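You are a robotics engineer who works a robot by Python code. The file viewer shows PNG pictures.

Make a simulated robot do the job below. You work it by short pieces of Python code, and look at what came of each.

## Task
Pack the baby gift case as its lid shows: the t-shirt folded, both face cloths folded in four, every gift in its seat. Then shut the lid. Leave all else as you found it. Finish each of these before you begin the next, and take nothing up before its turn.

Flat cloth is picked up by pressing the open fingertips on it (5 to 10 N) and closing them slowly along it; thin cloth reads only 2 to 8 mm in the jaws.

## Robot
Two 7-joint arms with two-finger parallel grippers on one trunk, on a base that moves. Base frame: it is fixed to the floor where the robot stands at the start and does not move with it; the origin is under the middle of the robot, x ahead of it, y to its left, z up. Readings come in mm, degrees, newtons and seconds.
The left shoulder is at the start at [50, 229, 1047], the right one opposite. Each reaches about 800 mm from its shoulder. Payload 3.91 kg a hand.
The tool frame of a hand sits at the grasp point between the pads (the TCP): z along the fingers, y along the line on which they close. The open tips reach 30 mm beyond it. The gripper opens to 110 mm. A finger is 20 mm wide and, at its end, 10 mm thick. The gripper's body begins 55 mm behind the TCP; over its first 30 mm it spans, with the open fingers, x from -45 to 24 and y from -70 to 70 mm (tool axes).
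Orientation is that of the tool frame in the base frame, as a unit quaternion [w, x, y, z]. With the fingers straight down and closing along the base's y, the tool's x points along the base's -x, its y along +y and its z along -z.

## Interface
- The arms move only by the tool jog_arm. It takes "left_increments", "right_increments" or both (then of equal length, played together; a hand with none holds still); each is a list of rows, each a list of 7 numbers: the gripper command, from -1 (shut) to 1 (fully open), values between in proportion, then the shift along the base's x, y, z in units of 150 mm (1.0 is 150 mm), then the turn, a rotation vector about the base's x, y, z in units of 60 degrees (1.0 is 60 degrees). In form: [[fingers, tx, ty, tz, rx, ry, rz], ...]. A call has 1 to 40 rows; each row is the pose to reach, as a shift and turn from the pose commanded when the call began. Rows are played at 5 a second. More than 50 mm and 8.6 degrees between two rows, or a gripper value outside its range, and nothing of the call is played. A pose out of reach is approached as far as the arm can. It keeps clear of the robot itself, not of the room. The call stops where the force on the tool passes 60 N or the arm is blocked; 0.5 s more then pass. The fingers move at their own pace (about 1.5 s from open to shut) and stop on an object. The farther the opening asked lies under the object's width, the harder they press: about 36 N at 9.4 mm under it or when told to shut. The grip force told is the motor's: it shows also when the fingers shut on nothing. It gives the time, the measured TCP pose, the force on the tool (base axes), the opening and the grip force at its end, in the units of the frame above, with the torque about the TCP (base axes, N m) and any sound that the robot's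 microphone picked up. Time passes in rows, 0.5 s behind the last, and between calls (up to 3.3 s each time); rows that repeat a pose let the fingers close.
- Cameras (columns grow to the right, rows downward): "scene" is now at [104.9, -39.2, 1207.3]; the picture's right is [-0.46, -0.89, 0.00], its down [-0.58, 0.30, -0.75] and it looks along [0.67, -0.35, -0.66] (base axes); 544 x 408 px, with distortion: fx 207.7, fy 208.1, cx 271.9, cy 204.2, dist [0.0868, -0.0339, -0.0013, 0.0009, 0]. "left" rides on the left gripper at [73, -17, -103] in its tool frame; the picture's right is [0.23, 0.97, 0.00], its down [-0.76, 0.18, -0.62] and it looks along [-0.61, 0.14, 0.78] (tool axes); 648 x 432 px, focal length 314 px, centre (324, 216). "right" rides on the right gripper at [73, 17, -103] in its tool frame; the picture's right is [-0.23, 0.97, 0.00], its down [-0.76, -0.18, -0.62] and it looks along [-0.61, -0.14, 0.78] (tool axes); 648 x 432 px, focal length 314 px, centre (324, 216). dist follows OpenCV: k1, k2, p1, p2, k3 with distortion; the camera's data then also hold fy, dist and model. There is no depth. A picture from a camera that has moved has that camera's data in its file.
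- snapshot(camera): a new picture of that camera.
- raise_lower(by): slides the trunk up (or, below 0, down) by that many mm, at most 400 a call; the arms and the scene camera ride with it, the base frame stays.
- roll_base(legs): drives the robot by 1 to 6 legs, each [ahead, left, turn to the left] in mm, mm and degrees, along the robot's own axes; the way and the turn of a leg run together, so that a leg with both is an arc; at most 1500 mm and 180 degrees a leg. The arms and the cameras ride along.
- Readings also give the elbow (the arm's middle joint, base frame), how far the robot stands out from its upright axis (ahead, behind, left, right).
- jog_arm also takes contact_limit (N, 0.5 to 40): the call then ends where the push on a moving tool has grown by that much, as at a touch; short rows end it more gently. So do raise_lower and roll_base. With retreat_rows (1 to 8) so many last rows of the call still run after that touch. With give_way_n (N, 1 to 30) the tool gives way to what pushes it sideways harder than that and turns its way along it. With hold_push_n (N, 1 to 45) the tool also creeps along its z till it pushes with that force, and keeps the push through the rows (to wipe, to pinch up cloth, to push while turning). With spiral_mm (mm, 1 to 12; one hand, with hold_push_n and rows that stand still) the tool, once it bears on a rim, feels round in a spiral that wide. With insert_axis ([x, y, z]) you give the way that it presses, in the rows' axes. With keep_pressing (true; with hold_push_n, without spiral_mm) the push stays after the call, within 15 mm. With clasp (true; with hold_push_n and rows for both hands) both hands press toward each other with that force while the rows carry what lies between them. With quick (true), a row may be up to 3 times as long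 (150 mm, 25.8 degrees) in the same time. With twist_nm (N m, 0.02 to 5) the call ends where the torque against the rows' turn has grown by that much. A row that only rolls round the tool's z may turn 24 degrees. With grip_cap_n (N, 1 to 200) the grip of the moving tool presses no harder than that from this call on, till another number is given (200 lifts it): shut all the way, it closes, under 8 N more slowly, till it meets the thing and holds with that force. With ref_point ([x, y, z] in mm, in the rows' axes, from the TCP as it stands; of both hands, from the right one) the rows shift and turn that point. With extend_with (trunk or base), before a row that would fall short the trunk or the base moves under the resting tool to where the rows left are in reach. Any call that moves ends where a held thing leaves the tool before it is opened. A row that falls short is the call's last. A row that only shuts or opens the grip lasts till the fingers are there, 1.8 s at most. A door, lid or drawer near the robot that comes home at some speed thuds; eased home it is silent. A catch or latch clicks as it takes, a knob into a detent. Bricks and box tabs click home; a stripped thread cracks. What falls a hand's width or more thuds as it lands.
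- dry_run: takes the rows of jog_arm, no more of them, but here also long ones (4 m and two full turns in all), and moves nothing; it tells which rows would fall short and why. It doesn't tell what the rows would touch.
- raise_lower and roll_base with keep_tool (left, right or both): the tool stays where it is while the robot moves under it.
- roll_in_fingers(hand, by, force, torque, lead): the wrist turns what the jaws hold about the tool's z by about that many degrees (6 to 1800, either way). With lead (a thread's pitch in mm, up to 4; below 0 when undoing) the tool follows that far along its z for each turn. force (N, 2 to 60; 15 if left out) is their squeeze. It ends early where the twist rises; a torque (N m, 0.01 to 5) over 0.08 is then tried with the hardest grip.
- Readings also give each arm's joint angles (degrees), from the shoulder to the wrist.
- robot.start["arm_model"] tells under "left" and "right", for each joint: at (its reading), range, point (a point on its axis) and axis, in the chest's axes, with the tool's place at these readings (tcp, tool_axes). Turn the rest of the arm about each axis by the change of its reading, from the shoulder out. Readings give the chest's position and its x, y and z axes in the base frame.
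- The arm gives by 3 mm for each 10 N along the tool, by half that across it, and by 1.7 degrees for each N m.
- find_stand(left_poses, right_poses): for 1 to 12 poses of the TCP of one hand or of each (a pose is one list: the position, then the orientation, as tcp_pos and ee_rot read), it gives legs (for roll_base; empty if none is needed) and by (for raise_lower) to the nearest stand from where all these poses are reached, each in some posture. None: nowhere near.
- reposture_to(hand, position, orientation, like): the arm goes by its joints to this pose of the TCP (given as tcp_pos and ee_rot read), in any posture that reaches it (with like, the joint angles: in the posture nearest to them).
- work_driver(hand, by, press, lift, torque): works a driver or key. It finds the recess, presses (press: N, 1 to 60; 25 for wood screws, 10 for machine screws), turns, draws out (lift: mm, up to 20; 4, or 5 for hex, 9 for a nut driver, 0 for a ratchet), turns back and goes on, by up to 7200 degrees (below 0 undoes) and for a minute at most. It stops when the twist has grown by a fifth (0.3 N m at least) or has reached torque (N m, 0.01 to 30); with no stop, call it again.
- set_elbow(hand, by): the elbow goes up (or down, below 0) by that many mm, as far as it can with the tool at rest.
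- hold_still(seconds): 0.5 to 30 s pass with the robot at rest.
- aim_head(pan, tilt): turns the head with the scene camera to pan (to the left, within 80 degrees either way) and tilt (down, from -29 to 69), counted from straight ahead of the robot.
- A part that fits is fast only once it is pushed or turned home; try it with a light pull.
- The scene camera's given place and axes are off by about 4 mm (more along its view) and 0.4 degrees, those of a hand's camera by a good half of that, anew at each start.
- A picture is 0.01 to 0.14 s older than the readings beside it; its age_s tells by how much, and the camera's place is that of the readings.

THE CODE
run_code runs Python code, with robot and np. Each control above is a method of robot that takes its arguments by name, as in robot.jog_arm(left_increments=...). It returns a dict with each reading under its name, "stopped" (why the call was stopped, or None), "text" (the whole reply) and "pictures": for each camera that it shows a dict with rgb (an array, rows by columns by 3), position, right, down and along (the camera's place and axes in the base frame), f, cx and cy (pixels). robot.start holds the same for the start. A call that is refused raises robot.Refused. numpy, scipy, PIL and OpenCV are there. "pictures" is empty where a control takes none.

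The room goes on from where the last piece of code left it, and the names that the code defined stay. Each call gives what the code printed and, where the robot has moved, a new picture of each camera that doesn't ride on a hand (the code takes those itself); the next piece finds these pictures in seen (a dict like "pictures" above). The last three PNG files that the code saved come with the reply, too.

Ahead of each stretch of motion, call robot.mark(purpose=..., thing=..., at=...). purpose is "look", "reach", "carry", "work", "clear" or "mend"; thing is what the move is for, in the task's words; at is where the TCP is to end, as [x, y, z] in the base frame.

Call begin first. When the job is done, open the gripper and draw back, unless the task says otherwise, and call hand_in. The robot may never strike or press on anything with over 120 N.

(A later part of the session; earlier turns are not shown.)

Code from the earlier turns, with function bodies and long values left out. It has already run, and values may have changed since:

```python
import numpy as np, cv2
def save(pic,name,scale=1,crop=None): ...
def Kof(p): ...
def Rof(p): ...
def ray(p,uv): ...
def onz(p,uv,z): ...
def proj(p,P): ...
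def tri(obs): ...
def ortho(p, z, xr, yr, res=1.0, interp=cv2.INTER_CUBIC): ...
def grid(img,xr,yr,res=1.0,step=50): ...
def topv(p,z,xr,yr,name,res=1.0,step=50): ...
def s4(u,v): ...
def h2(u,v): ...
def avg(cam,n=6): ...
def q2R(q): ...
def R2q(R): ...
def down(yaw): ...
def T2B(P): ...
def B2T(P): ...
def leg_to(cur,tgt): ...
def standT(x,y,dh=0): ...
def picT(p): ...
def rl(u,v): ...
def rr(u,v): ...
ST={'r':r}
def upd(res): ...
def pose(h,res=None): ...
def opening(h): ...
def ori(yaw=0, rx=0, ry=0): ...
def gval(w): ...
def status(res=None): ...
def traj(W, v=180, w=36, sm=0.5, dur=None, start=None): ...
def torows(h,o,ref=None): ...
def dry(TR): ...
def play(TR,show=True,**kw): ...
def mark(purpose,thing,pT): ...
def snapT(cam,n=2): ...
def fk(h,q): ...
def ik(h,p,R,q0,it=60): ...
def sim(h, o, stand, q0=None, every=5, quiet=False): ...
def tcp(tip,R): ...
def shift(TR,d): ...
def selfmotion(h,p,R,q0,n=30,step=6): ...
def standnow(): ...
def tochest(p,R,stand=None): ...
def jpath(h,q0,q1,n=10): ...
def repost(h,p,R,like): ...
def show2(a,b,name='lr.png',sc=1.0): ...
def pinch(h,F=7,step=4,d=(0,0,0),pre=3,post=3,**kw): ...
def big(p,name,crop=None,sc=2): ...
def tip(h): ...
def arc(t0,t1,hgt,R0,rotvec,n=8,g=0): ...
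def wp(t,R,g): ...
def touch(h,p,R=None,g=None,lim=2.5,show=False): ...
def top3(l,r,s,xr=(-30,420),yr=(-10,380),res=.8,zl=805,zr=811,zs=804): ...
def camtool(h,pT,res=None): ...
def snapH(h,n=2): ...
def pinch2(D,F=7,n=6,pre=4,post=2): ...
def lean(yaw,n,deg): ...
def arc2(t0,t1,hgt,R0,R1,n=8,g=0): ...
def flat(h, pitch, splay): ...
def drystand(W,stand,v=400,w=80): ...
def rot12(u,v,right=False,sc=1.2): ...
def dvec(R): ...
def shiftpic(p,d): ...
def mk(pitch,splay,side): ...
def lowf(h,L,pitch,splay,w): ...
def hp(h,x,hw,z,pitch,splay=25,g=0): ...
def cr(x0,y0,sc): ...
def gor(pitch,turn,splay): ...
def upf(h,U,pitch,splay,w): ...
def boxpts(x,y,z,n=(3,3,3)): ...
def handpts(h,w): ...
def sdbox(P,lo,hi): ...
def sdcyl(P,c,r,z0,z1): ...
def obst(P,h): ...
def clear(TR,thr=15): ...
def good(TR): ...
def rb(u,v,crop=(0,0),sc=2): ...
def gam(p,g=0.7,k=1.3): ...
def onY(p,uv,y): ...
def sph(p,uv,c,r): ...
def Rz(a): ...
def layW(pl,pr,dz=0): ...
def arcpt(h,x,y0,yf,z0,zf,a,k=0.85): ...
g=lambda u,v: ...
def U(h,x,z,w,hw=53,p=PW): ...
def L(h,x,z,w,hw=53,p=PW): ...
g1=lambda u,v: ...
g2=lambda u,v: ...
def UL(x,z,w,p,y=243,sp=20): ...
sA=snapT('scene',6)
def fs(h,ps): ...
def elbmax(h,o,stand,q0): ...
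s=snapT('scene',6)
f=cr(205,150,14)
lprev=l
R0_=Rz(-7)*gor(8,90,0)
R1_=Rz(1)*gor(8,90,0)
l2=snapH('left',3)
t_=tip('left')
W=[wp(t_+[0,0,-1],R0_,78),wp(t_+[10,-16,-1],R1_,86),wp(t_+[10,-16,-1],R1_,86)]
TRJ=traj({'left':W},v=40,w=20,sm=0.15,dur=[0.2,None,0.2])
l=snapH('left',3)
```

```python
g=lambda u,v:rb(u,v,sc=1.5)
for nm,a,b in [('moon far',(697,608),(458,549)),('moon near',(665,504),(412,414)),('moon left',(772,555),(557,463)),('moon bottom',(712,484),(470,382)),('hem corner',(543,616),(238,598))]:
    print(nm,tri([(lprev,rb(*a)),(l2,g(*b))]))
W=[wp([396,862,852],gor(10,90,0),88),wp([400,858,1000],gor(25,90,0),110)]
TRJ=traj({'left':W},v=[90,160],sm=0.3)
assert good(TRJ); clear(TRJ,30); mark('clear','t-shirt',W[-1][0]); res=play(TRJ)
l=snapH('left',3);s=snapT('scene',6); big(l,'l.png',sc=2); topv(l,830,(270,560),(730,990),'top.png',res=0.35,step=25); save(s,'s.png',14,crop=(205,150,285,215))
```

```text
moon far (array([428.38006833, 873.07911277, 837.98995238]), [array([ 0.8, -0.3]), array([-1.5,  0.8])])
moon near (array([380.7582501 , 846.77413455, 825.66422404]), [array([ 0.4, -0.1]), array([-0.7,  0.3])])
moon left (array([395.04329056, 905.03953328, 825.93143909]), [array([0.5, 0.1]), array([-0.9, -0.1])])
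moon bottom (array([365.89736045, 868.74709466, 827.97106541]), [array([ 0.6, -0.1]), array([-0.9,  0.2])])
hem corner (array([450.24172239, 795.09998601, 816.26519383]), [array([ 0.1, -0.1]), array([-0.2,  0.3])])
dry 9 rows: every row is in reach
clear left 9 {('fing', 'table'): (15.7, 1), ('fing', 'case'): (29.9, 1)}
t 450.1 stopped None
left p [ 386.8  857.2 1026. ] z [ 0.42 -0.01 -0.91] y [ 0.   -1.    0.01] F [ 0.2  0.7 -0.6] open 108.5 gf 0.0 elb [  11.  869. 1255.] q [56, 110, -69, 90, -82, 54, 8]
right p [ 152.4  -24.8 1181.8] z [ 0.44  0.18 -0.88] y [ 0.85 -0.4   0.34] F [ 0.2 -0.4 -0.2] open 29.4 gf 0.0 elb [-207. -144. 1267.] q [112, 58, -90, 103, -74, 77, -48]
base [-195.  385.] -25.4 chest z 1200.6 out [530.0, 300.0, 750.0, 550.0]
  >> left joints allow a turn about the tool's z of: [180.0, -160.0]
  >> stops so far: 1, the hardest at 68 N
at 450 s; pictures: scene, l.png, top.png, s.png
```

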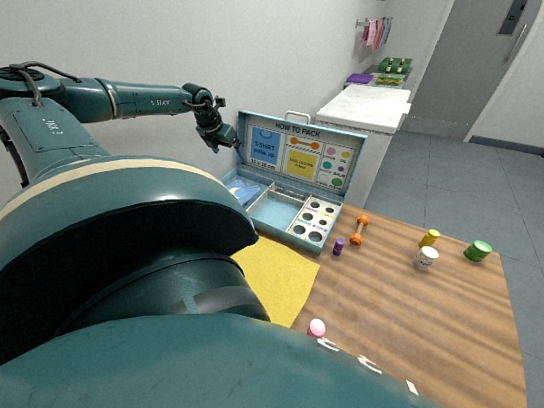

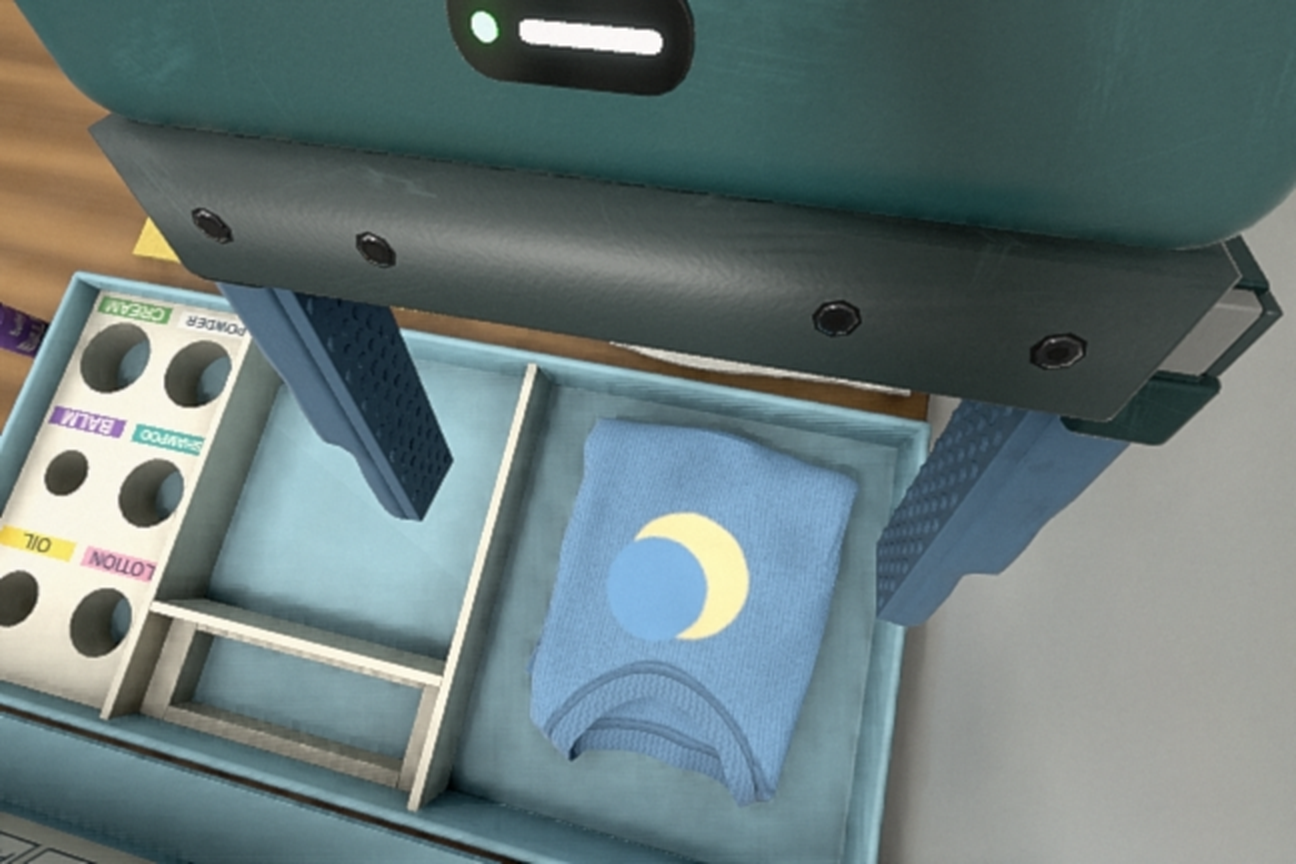

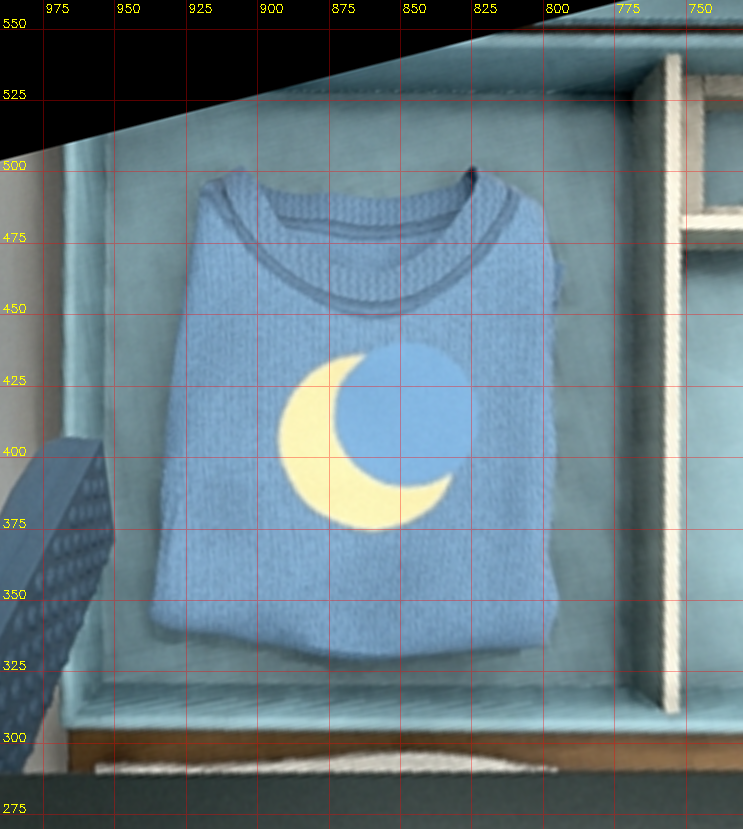

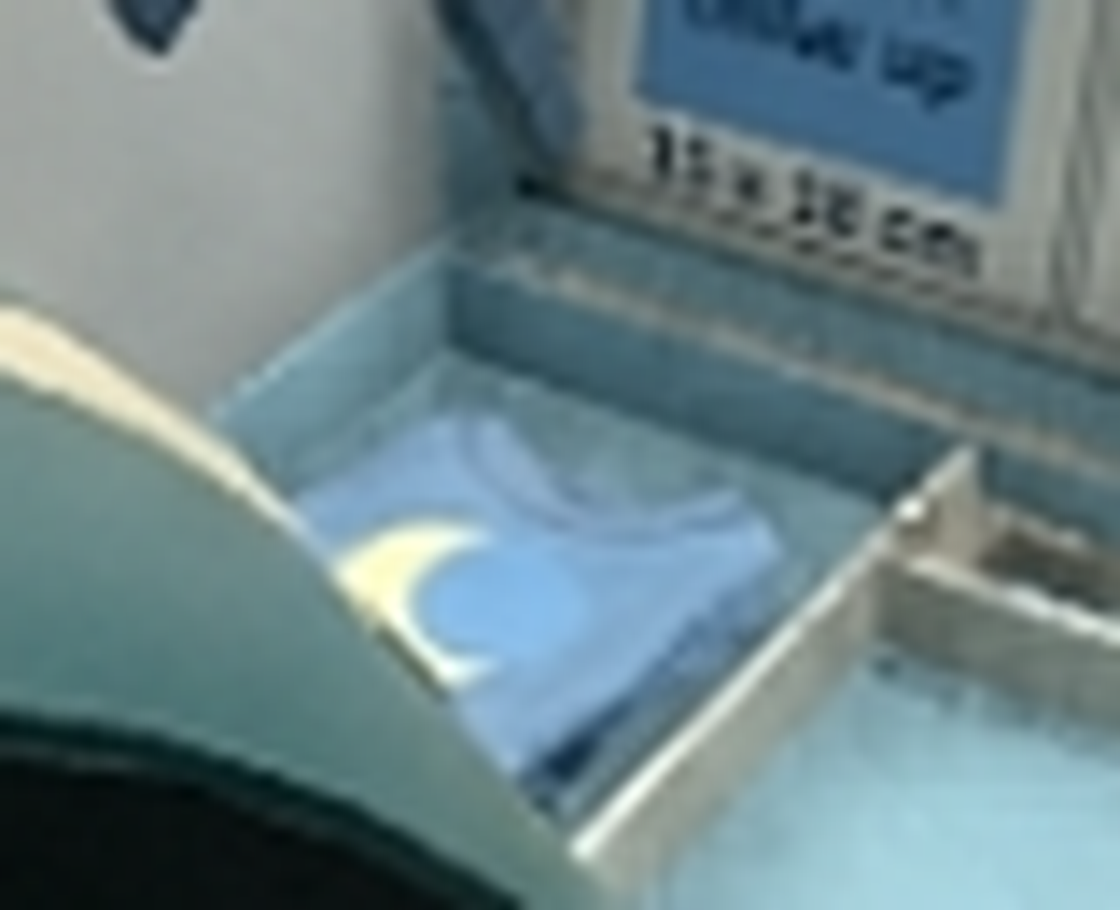

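```python
def rel(a,tg,st=None):
    # pose a (table frame, valid at stand tg) -> the pose to command now, before the base goes to tg
    st=st or standnow(); Rr_=Rz(st[2]-tg[2])
    return (Rr_.apply(np.array(a[0])-[tg[0],tg[1],tg[3]])+[st[0],st[1],st[3]],Rr_*a[1],a[2])
topv(sA,807,(-30,330),(400,1000),'top.png',res=0.5)
tg=(-215,480,0,standnow()[3])
preL=wp([60,590,935],ori(180,-6,0),44); preR=wp([262,575,935],ori(-180,8,-14),44)
W={'left':[wp([290,680,1030],ori(170,-8,-10),80),rel(preL,tg)],'right':[wp([240,100,1090],Rz(-70)*flat('right',15,15),40),rel(preR,tg)]}
TRJ=traj(W,v=210,w=42)
good(TRJ); clear(TRJ,40)
for h in W:
    q=sim(h,TRJ[h],standnow(),every=5)
    x=45 if h=='left' else 260; yw=180 if h=='left' else -180
    sim(h,[preL if h=='left' else preR,wp([x,585,806],ori(yw),44),wp([x,520,1020],ori(yw),0),wp([x,235,930],ori(yw),0),wp([x,350,820],ori(yw,-25,0),0)],tg,q0=q,every=1)
```

```text
dry 18 rows: every row is in reach
clear left 18 {}
clear right 18 {}
left 0 [ 383.  851. 1027.] q [56, 110, -69, 91, -81, 54, 8] err 0.1 0.0 elb [  10.  869. 1257.] wr [ 304.  853. 1200.]
left 5 [ 306.  720. 1052.] q [55, 114, -60, 115, -79, 68, 21] err 0.0 0.0 elb [  -7.  869. 1272.] wr [ 262.  741. 1236.]
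left 10 [ 211.  558. 1022.] q [51, 98, -51, 140, -89, 78, 53] err 0.1 0.0 elb [  68.  855. 1227.] wr [ 195.  583. 1209.]
left 12 [ 172.  492. 1002.] q [50, 78, -50, 143, -96, 90, 69] err 5.7 1.0 elb [ 137.  811. 1158.] wr [ 171.  514. 1190.]
left 13 [152. 458. 992.] q [50, 67, -53, 143, -100, 95, 76] err 7.5 1.4 elb [ 168.  774. 1122.] wr [ 158.  478. 1179.]
left 14 [133. 425. 982.] q [51, 56, -57, 143, -104, 100, 82] err 3.6 0.7 elb [ 190.  730. 1094.] wr [ 138.  444. 1170.]
left 15 [115. 395. 973.] q [53, 48, -62, 142, -107, 102, 86] err 0.1 0.0 elb [ 204.  690. 1075.] wr [ 120.  414. 1162.]
left 17 [100. 369. 965.] q [54, 41, -66, 140, -109, 103, 90] err 0.2 0.0 elb [ 211.  654. 1063.] wr [ 108.  387. 1154.]
left 0 [ 60. 593. 965.] q [54, 41, -66, 140, -109, 103, 90] err 0.2 0.0 elb [  39.  899. 1063.] wr [  60.  613. 1154.]
left 1 [ 45. 585. 836.] q [39, 37, -78, 129, -134, 97, 84] err 0.2 0.0 elb [   0.  881. 1002.] wr [  45.  585. 1026.]
left 2 [  45.  520. 1050.] q [74, 18, -68, 132, -90, 112, 111] err 0.0 0.0 elb [ 127.  786. 1126.] wr [  45.  520. 1240.]
left 3 [ 45. 235. 960.] q [82, -22, -95, 74, -96, 87, 107] err 67.0 10.5 elb [ 100.  574. 1110.] wr [  96.  275. 1138.]
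left 4 [ 45. 363. 847.] q [102, -15, -136, 110, -130, 22, 153] err 0.0 0.0 elb [ 127.  617. 1250.] wr [  45.  443. 1019.]
right 0 [ 155.  -20. 1179.] q [112, 57, -91, 103, -75, 76, -45] err 0.1 0.0 elb [-203. -143. 1269.] wr [  72.  -51. 1347.]
right 5 [ 214.   78. 1131.] q [113, 34, -99, 103, -90, 77, 12] err 0.0 0.0 elb [ -93.  -91. 1302.] wr [ 143.   94. 1307.]
right 10 [ 245.  169. 1056.] q [106, 16, -102, 95, -92, 75, 51] err 0.0 0.0 elb [ -16.  -31. 1278.] wr [ 189.  185. 1237.]
right 15 [263. 252. 977.] q [96, 4, -104, 86, -97, 68, 81] err 0.0 0.0 elb [  28.   22. 1226.] wr [ 211.  251. 1159.]
right 17 [266. 265. 964.] q [94, 2, -105, 84, -98, 66, 86] err 0.0 0.0 elb [  33.   31. 1217.] wr [ 213.  261. 1146.]
right 0 [255. 571. 964.] q [94, 2, -105, 84, -98, 66, 86] err 0.0 0.0 elb [ 145.  259. 1217.] wr [ 209.  545. 1146.]
right 1 [260. 585. 836.] q [77, -13, -108, 51, -90, 70, 65] err 0.0 0.0 elb [ 125.  337. 1128.] wr [ 260.  585. 1026.]
right 2 [ 260.  520. 1050.] q [102, 5, -99, 76, -76, 85, 70] err 0.0 0.0 elb [ 139.  245. 1262.] wr [ 260.  520. 1240.]
right 3 [260. 235. 960.] q [97, 49, -109, 99, -87, 76, 49] err 0.0 0.0 elb [  52.   30. 1222.] wr [ 260.  235. 1150.]
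right 4 [260. 363. 847.] q [85, 11, -118, 78, -98, 84, 70] err 0.1 0.0 elb [ 141.  209. 1166.] wr [ 260.  443. 1019.]
at 450 s; pictures: scene, top.png
```

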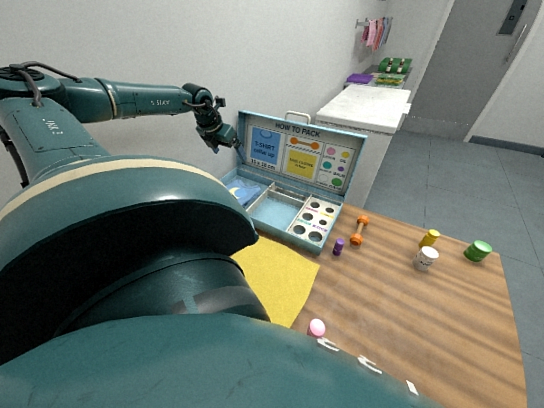

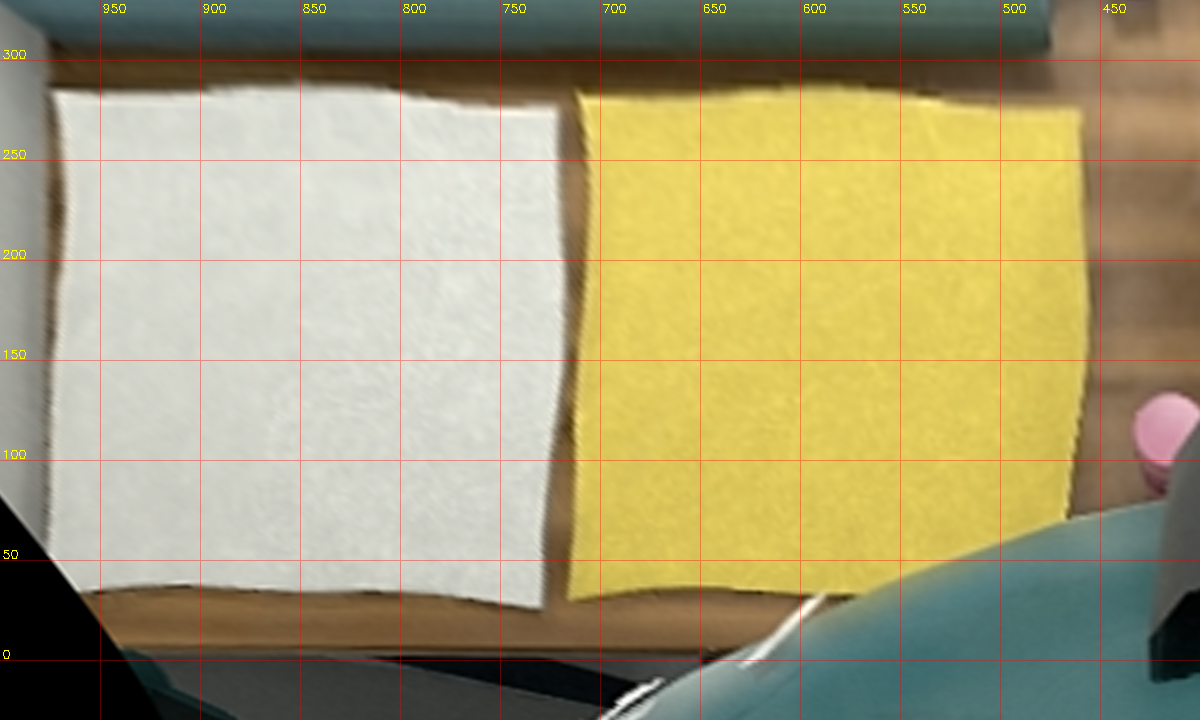

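```python
tg=(-218,445,0,standnow()[3])
preL=wp([62,588,935],ori(180,-4,2),44); preR=wp([262,575,935],ori(-180,10,-14),44)
W={'left':[wp([300,620,1020],ori(168,-6,-8),80),rel(preL,tg)],'right':[wp([240,100,1090],Rz(-70)*flat('right',15,15),40),rel(preR,tg)]}
TRJ=traj(W,v=210,w=42)
ok=good(TRJ); clear(TRJ,40)
for h in W:
    q=sim(h,TRJ[h],standnow(),every=50)
    x=48 if h=='left' else 262; yw=180 if h=='left' else -180
    sim(h,[preL if h=='left' else preR,wp([x,587,806],ori(yw),44),wp([x+40,520,1020],ori(yw),0),wp([x+70,265,930],ori(yw,-15 if h=='left' else 0,0),0),wp([x+70,380,820],ori(yw,-25 if h=='left' else -8,0),0)],tg,q0=q,every=1)
# hand to hand
print(min(np.linalg.norm(a[0]-b[0]) for a,b in zip(TRJ['left'],TRJ['right'])))
```

```text
dry 16 rows: every row is in reach
clear left 16 {}
clear right 16 {}
left 0 [ 383.  848. 1027.] q [56, 110, -69, 91, -82, 54, 9] err 0.1 0.0 elb [  10.  869. 1257.] wr [ 305.  850. 1200.]
left 15 [119. 395. 965.] q [54, 47, -64, 139, -105, 102, 84] err 0.2 0.0 elb [ 207.  685. 1077.] wr [ 130.  405. 1154.]
left 0 [ 63. 590. 965.] q [54, 47, -64, 139, -105, 102, 84] err 0.2 0.0 elb [  19.  889. 1077.] wr [  69.  603. 1154.]
left 1 [ 48. 587. 836.] q [37, 45, -75, 131, -133, 94, 79] err 0.1 0.0 elb [ -23.  879. 1018.] wr [  48.  587. 1026.]
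left 2 [  88.  520. 1050.] q [74, 27, -66, 129, -91, 111, 98] err 0.4 0.0 elb [ 107.  800. 1132.] wr [  88.  520. 1240.]
left 3 [118. 273. 959.] q [46, -15, -60, 91, -138, 106, 79] err 0.0 0.0 elb [  51.  579. 1002.] wr [ 118.  322. 1143.]
left 4 [118. 393. 847.] q [14, 2, -42, 107, -151, 97, 51] err 0.0 0.0 elb [-76. 671. 904.] wr [ 118.  473. 1019.]
right 0 [ 155.  -20. 1179.] q [112, 57, -91, 103, -75, 76, -45] err 0.1 0.0 elb [-203. -143. 1269.] wr [  72.  -51. 1347.]
right 15 [283. 295. 964.] q [93, -3, -104, 78, -98, 65, 85] err 0.1 0.0 elb [  44.   57. 1211.] wr [ 228.  285. 1145.]
right 0 [255. 570. 964.] q [93, -3, -104, 78, -98, 65, 85] err 0.1 0.0 elb [ 140.  252. 1211.] wr [ 209.  537. 1145.]
right 1 [262. 587. 836.] q [71, -22, -99, 35, -98, 75, 59] err 0.3 0.1 elb [  97.  349. 1108.] wr [ 262.  587. 1026.]
right 2 [ 302.  520. 1050.] q [110, -10, -120, 54, -54, 77, 55] err 0.2 0.0 elb [ 119.  287. 1295.] wr [ 302.  520. 1240.]
right 3 [332. 265. 960.] q [109, 23, -133, 76, -62, 62, 39] err 0.2 0.0 elb [ 112.  107. 1280.] wr [ 332.  265. 1150.]
right 4 [332. 384. 850.] q [91, -1, -134, 55, -66, 62, 49] err 0.3 0.0 elb [ 142.  238. 1195.] wr [ 332.  410. 1038.]
192.8035892340523
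at 450 s; pictures: scene
```

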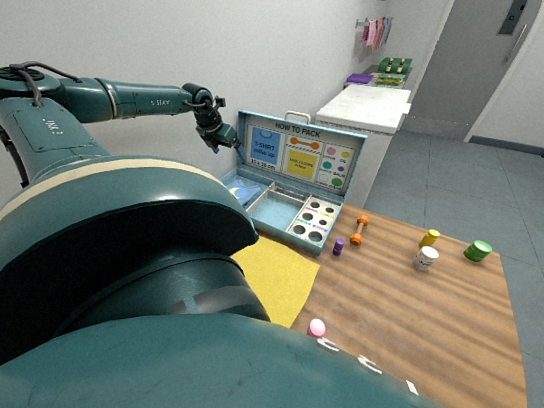

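```python
from scipy.spatial import cKDTree
def hh(TR):
    m=1e9
    n=len(next(iter(TR.values())))
    for i in range(n):
        P={}
        for h in ('left','right'):
            p,R,w=TR[h][i] if h in TR else (*pose(h),opening(h))
            P[h]=R.apply(np.vstack(list(handpts(h,w).values())))+p
        m=min(m,cKDTree(P['left']).query(P['right'])[0].min())
    print('hand-hand',round(m)); return m
tg=(-218,450,0,standnow()[3])
preL=wp([60,588,935],ori(180,-4,-2),44); preR=wp([268,575,935],ori(-180,10,-7),44)
W={'left':[wp([300,620,1020],ori(168,-6,-8),80),rel(preL,tg)],'right':[wp([240,100,1090],Rz(-70)*flat('right',15,15),40),rel(preR,tg)]}
TRJ=traj(W,v=210,w=42); hh(TRJ)
assert good(TRJ); clear(TRJ,40)
mark('reach','face cloths',[262,587,840]); res=play(TRJ,show=False); assert not res['stopped']
res=upd(robot.roll_base(legs=[leg_to(ST['r']['robot x, y, heading'],standT(*tg[:3]))])); status()
upd(robot.aim_head(pan=8,tilt=45))
l=snapH('left',2);r=snapH('right',2);s=snapT('scene',3)
show2(l,r,sc=1.2); top3(l,r,s,xr=(-30,330),yr=(420,760),res=0.65,zl=805,zr=812,zs=807)
```

```text
hand-hand 31
dry 16 rows: every row is in reach
clear left 16 {}
clear right 16 {}
t 455.6 stopped None
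left p [ 57.7 589.4 964.4] z [ 0.04 -0.06 -1.  ] y [ 0.   -1.    0.06] F [ 0.1  0.2 -0.4] open 45.3 gf 0.0 elb [  19.  890. 1076.] q [55, 46, -66, 142, -110, 102, 87]
right p [263.3 569.2 964.2] z [ 0.12  0.17 -0.98] y [ 0.01 -0.98 -0.17] F [ 0.5 -0.4  0. ] open 42.5 gf 0.1 elb [ 140.  259. 1204.] q [92, -3, -102, 71, -89, 68, 75]
base [-220.  448.] 0.4 chest z 1200.1 out [570.0, 300.0, 510.0, 300.0]
  >> stops so far: 1, the hardest at 68 N
at 457 s; pictures: scene, lr.png, top.png
```

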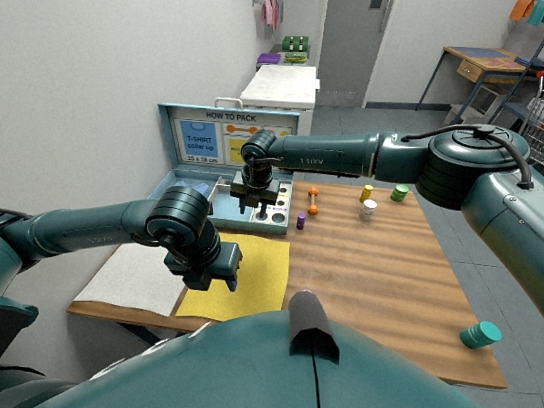

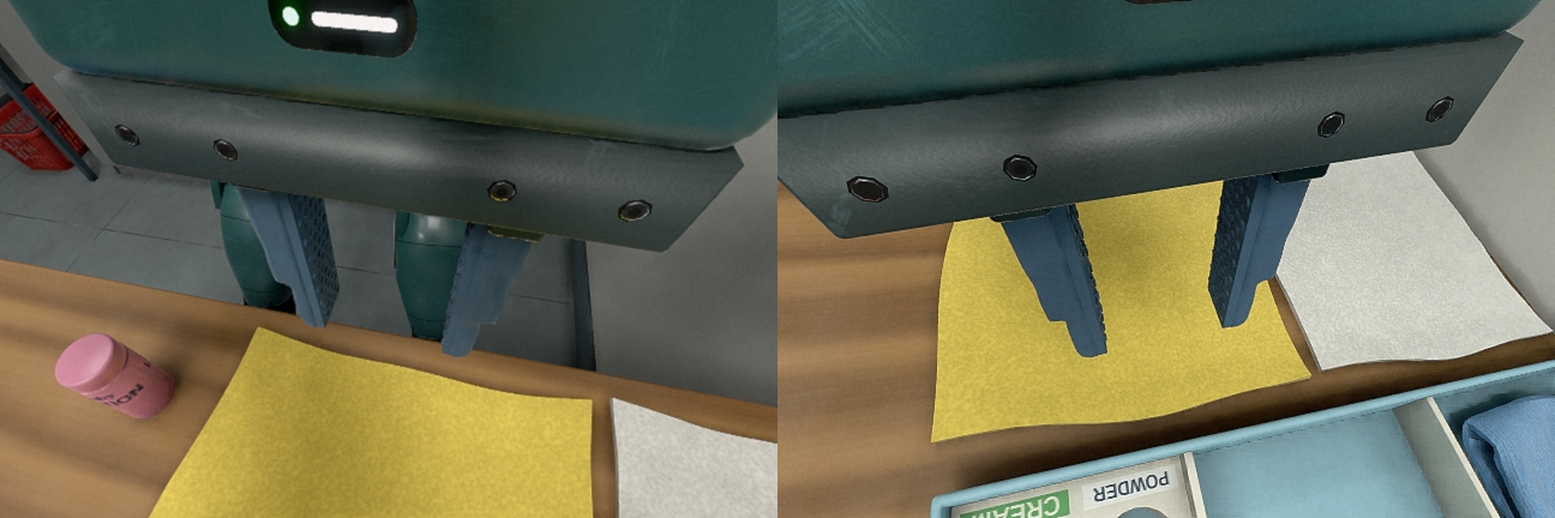

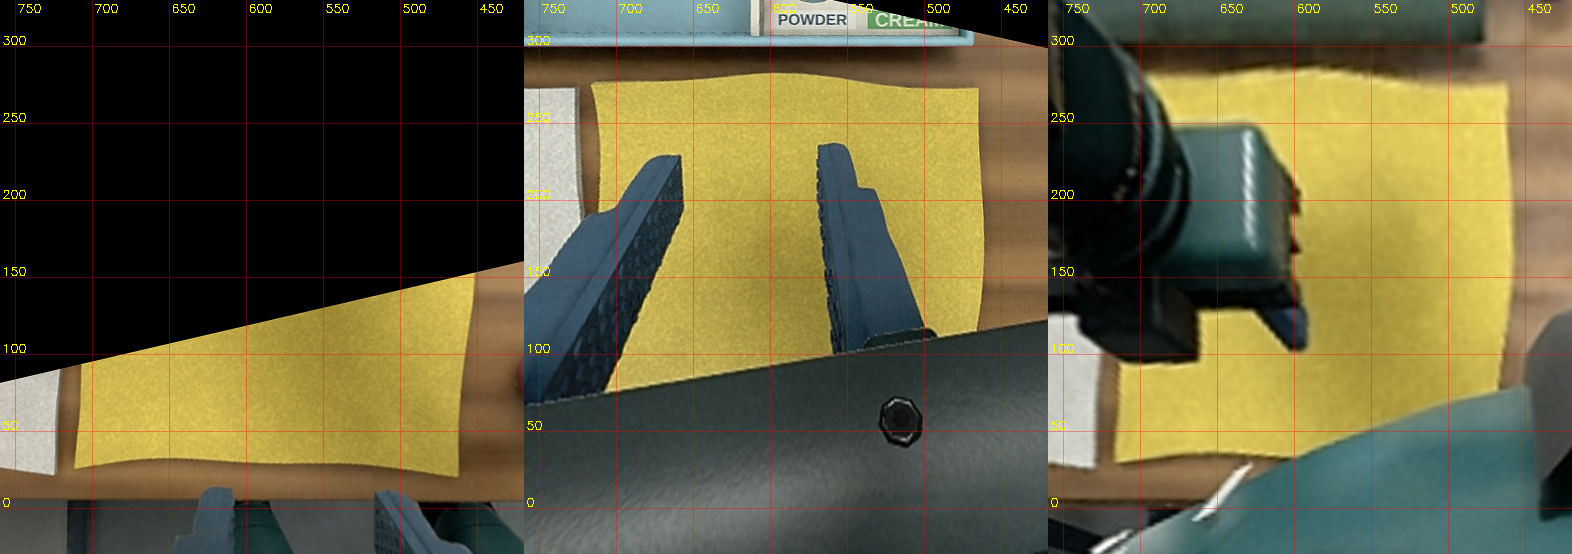

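```python
Wl=[([49,586.5,866],ori(180),40),([48,586.5,838],ori(180),40)]
Wr=[([263,589,872],ori(-180,0,-4),40),([263,590.5,845],ori(-180,0,-4),40)]
TRJ=traj({'left':Wl,'right':Wr},v=[150,70],sm=0.35); hh(TRJ)
assert good(TRJ); clear(TRJ); res=play(TRJ,show=False); assert not res['stopped']
mark('work','face cloths',Wr[-1][0])
pinch2({'left':(0,0,0),'right':(0,0,0)},F=9,n=5,pre=4,post=2)
l=snapH('left',2);r=snapH('right',2)
show2(l,r,sc=1.2); print(tip('left'),tip('right'))
```

```text
hand-hand 37
dry 8 rows: every row is in reach
clear left 8 {('fing', 'table'): (7.5, 8)}
clear right 8 {('fing', 'table'): (7.4, 8)}
t 462.7 stopped None
left p [ 48.4 584.8 833.9] z [ 0.   -0.01 -1.  ] y [-0.   -1.    0.01] F [ 0.3 -1.6  8.2] open 4.3 gf 22.0 elb [ -12.  881. 1027.] q [42, 44, -80, 129, -132, 92, 81]
right p [263.9 590.1 840.1] z [ 0.07  0.   -1.  ] y [ 0. -1. -0.] F [-1.3 -1.2  8. ] open 4.0 gf 36.1 elb [ 106.  347. 1127.] q [76, -20, -110, 41, -91, 69, 64]
base [-220.  448.] 0.4 chest z 1200.3 out [580.0, 300.0, 500.0, 300.0]
  >> left joints allow a turn about the tool's z of: [290.0, -120.0]
  >> right joints allow a turn about the tool's z of: [100.0, -230.0]
  >> stops so far: 1, the hardest at 68 N
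[ 48.39317892 584.58140248 803.90108143] [265.87204571 590.0917958  810.16649279]
at 463 s; pictures: scene, lr.png
```

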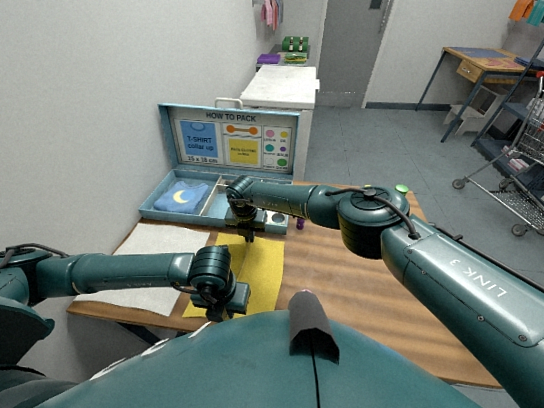

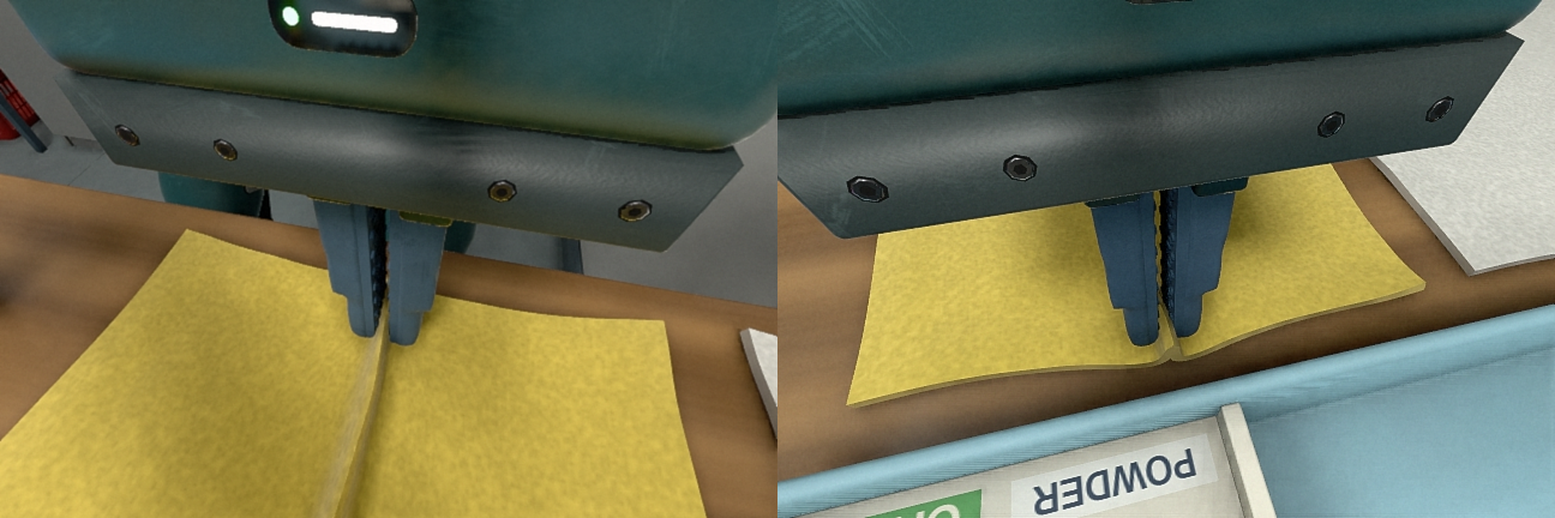

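```python
Wl=[wp([52,580,890],ori(180),0),wp([75,520,1005],ori(180,-4,0),0),wp([108,350,1005],ori(180,-12,0),0),wp([113,262,950],ori(180,-18,0),0)]
Wr=[wp([271,585,896],ori(-180,2,-4),0),wp([294,525,1011],ori(-180,0,-4),0),wp([327,355,1011],ori(-180,-4,-4),0),wp([332,267,956],ori(-180,-8,-4),0)]
TRJ=traj({'left':Wl,'right':Wr},v=[130,160,180,150],sm=0.45); hh(TRJ)
assert good(TRJ); clear(TRJ); sim('left',TRJ['left'],standnow(),every=5); mark('work','face cloths',Wr[-1][0]); play(TRJ)
l=snapH('left',2);r=snapH('right',2);s=snapT('scene',3)
show2(l,r,sc=1.2); save(s,'s.png',5,crop=(290,140,470,330))
```

```text
hand-hand 48
dry 18 rows: every row is in reach
clear left 18 {('fing', 'table'): (5.5, 1)}
clear right 18 {('fing', 'table'): (4.6, 1)}
left 0 [ 49. 584. 840.] q [43, 44, -80, 130, -131, 92, 81] err 0.1 0.0 elb [ -11.  881. 1028.] wr [  48.  586. 1030.]
left 5 [ 60. 559. 962.] q [59, 38, -71, 136, -108, 105, 92] err 0.0 0.0 elb [  50.  854. 1073.] wr [  60.  564. 1152.]
left 10 [  91.  440. 1035.] q [70, 15, -68, 120, -100, 106, 99] err 0.0 0.0 elb [ 116.  742. 1105.] wr [  91.  466. 1223.]
left 15 [112. 293. 993.] q [61, -7, -69, 96, -119, 98, 91] err 0.0 0.0 elb [  99.  624. 1058.] wr [ 112.  347. 1175.]
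left 17 [113. 271. 979.] q [59, -10, -70, 92, -122, 95, 89] err 0.1 0.0 elb [  92.  610. 1052.] wr [ 113.  330. 1159.]
t 466.8 stopped None
left p [112.5 272.7 974.1] z [-0.   -0.3  -0.95] y [-0.   -0.95  0.3 ] F [-0.2  0.5 -0.8] open 3.7 gf 36.3 elb [ 124.  628. 1119.] q [74, -6, -84, 92, -107, 81, 96]
right p [328.9 271.9 980.8] z [ 0.08 -0.14 -0.99] y [-0.01 -0.99  0.14] F [0.  0.  0.1] open 4.0 gf 36.5 elb [ 110.   85. 1227.] q [97, 30, -106, 81, -91, 81, 52]
base [-220.  448.] 0.4 chest z 1200.8 out [640.0, 300.0, 300.0, 440.0]
  >> left joints allow a turn about the tool's z of: [270.0, -100.0]
  >> right joints allow a turn about the tool's z of: [120.0, -220.0]
  >> stops so far: 1, the hardest at 68 N
at 467 s; pictures: scene, lr.png, s.png
```

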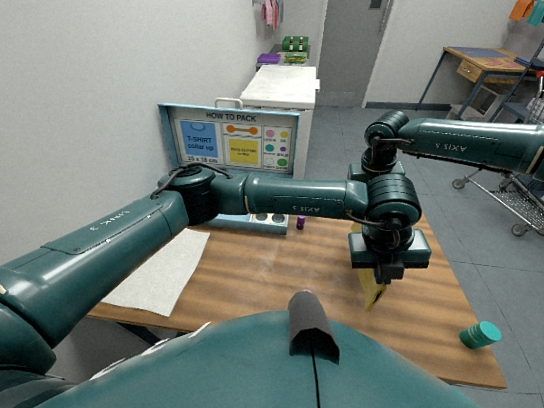

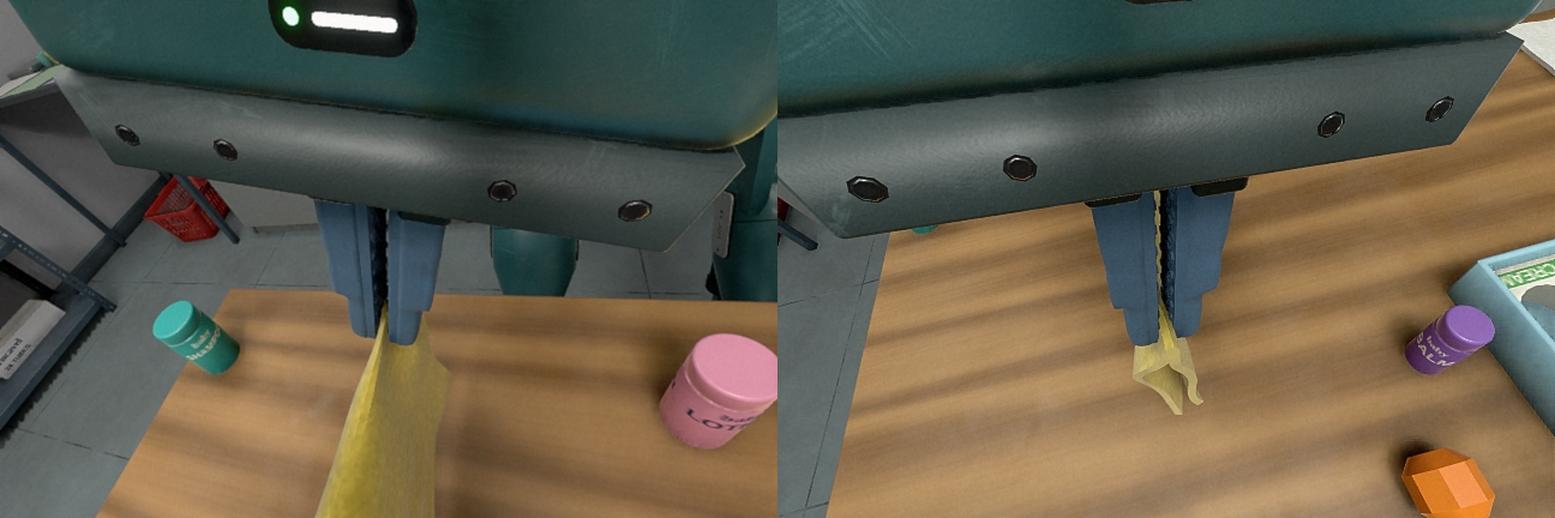

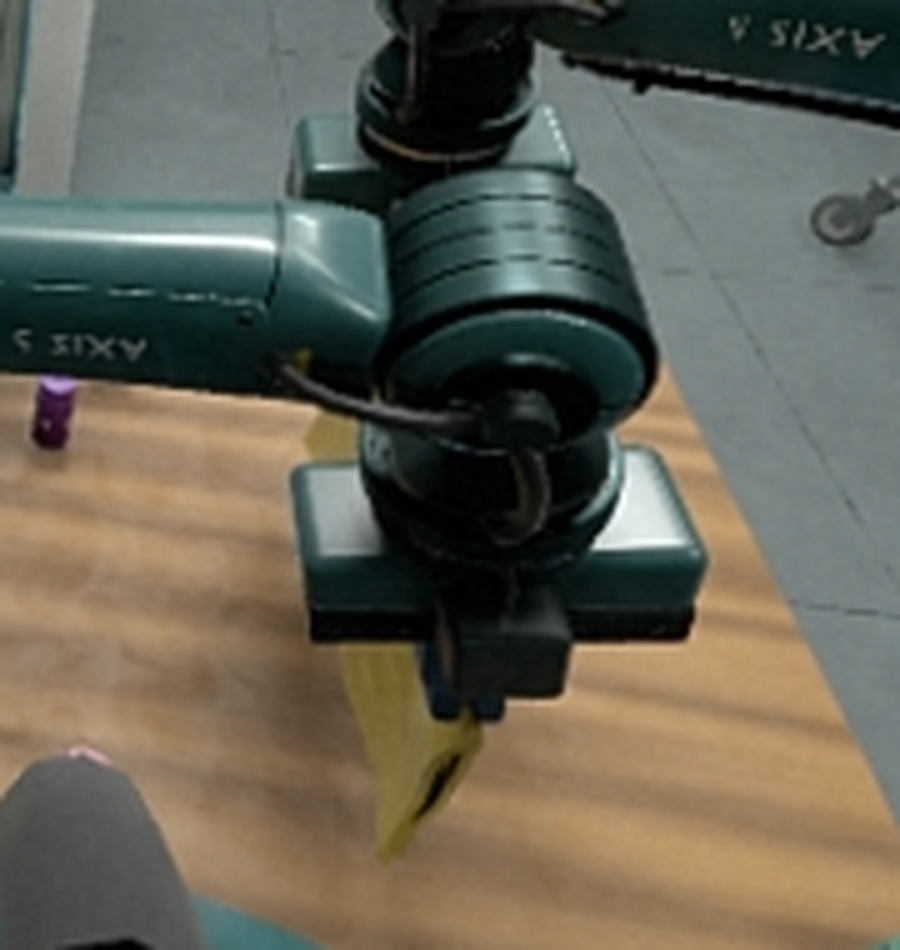

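```python
def both(y,z,ll,lr,w,xl=113,xr=332):
    return wp([xl,y,z],ori(180,-ll,0),w),wp([xr,y+5,z+6.5],ori(-180,-lr,-4),w)
P=[both(252,918,18,8,0),both(272,896,16,8,0),both(342,828,10,8,0),both(364,814,8,8,0)]
TRJ=traj({'left':[p[0] for p in P],'right':[p[1] for p in P]},v=100,sm=0.3); hh(TRJ)
assert good(TRJ); clear(TRJ,20); res=play(TRJ); assert not res['stopped']
l=snapH('left',2);r=snapH('right',2);s=snapT('scene',3)
show2(l,r,sc=1.2); top3(l,r,s,xr=(50,400),yr=(200,450),res=0.55,zl=808,zr=815,zs=810)
```

```text
hand-hand 48
dry 11 rows: every row is in reach
clear left 11 {('fing', 'pink'): (5.2, 11), ('fing', 'table'): (12.1, 11), ('body', 'pink'): (19.0, 11)}
clear right 11 {('fing', 'table'): (11.4, 11), ('fing', 'purple'): (16.1, 11)}
t 470.8 stopped None
left p [113.4 368.2 843.8] z [-0.   -0.15 -0.99] y [ 0.   -0.99  0.15] F [-0.1 -0.1  0.7] open 3.7 gf 36.0 elb [ 111.  695. 1069.] q [66, 6, -96, 97, -116, 76, 93]
right p [329.4 372.5 850.5] z [ 0.07 -0.14 -0.99] y [-0.01 -0.99  0.14] F [-0.1 -0.2  0.4] open 4.0 gf 35.7 elb [ 137.  187. 1152.] q [83, 10, -110, 63, -95, 72, 57]
base [-220.  449.] 0.4 chest z 1198.4 out [640.0, 300.0, 300.0, 340.0]
  >> left joints allow a turn about the tool's z of: [270.0, -110.0]
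  >> right joints allow a turn about the tool's z of: [110.0, -220.0]
  >> stops so far: 1, the hardest at 68 N
at 471 s; pictures: scene, lr.png, top.png
```

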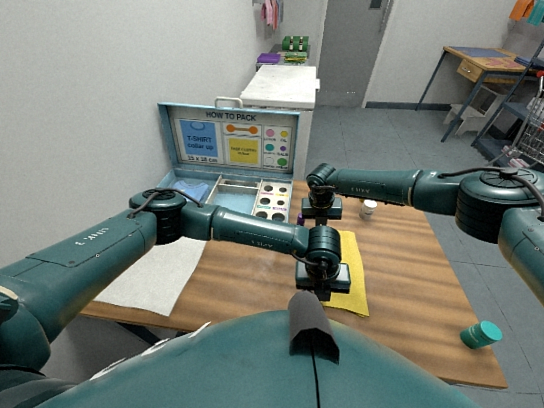

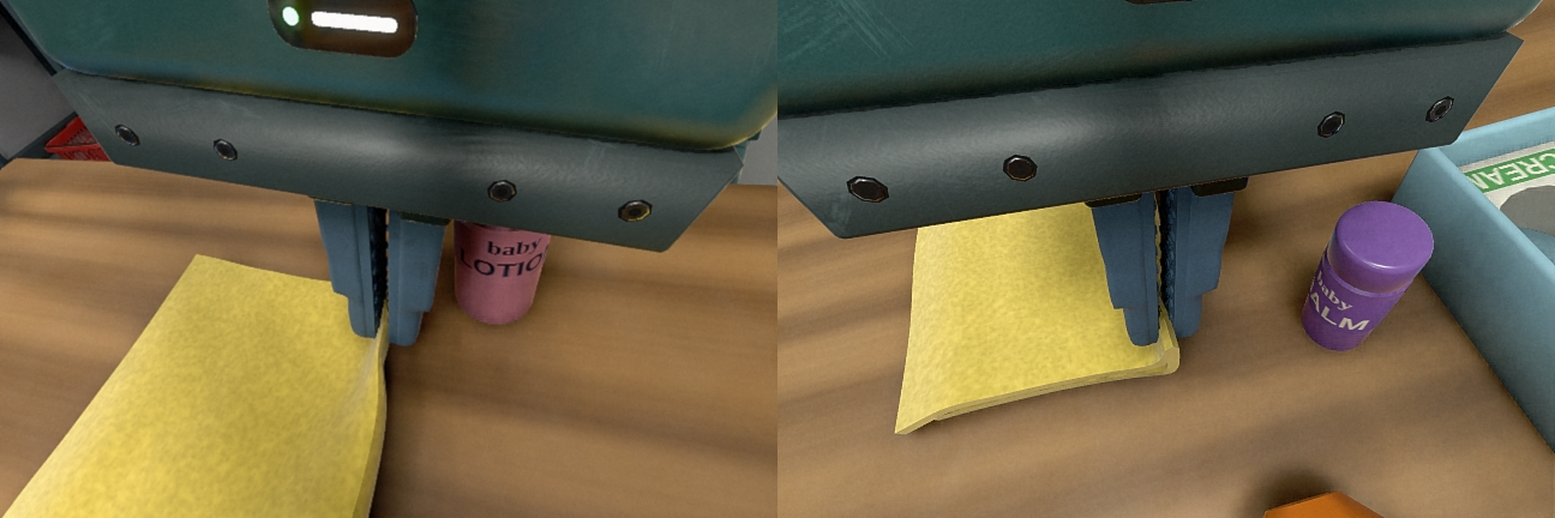

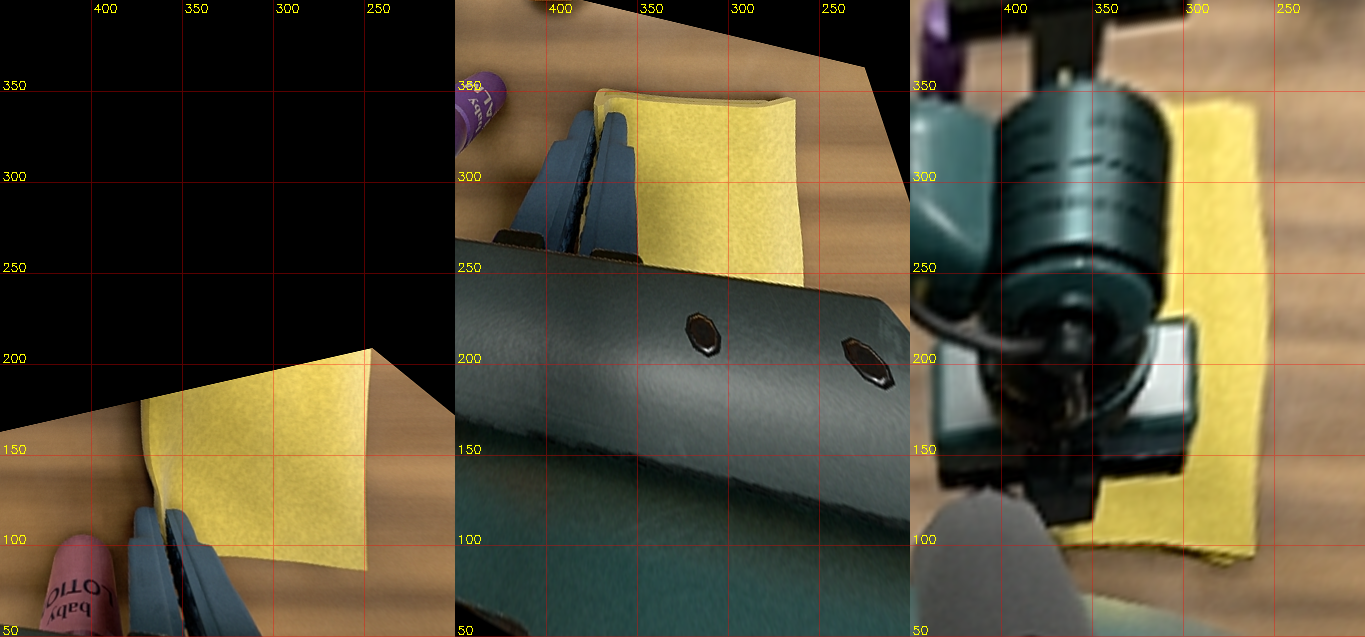

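```python
P=[both(364,815,3,2,0,xl=121,xr=340),both(368,816,1,0,17,xl=124,xr=343),both(370,850,1,0,18,xl=124,xr=343),both(370,915,2,0,24,xl=124,xr=343)]
TRJ=traj({'left':[p[0] for p in P],'right':[p[1] for p in P]},v=[40,40,80,140],sm=0.2,dur=[None,0.5,None,None]); hh(TRJ)
assert good(TRJ); clear(TRJ,20); mark('clear','face cloths',P[-1][1][0]); res=play(TRJ); assert not res['stopped']
l=snapH('left',2);r=snapH('right',2);s=snapT('scene',3)
show2(l,r,sc=1.2); top3(l,r,s,xr=(50,400),yr=(200,450),res=0.55,zl=808,zr=815,zs=810)
```

```text
hand-hand 49
dry 10 rows: every row is in reach
clear left 10 {('fing', 'table'): (12.2, 1), ('fing', 'pink'): (5.6, 1), ('body', 'pink'): (19.3, 1)}
clear right 10 {('fing', 'table'): (11.8, 1), ('fing', 'purple'): (8.9, 7)}
t 473.4 stopped None
left p [123.7 371.2 945.4] z [ 0.   -0.03 -1.  ] y [ 0.   -1.    0.03] F [-0.2  0.3 -0.6] open 23.6 gf 0.1 elb [ 131.  677. 1125.] q [76, 3, -88, 99, -104, 91, 96]
right p [341.3 374.8 951.9] z [ 0.07 -0.   -1.  ] y [ 0. -1.  0.] F [ 0.1 -0.3  0.1] open 22.9 gf 0.0 elb [ 135.  152. 1199.] q [91, 17, -103, 70, -88, 76, 53]
base [-220.  448.] 0.4 chest z 1198.4 out [660.0, 300.0, 300.0, 370.0]
  >> left joints allow a turn about the tool's z of: [260.0, -90.0]
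  >> right joints allow a turn about the tool's z of: [120.0, -220.0]
  >> stops so far: 1, the hardest at 68 N
at 473 s; pictures: scene, lr.png, top.png
```

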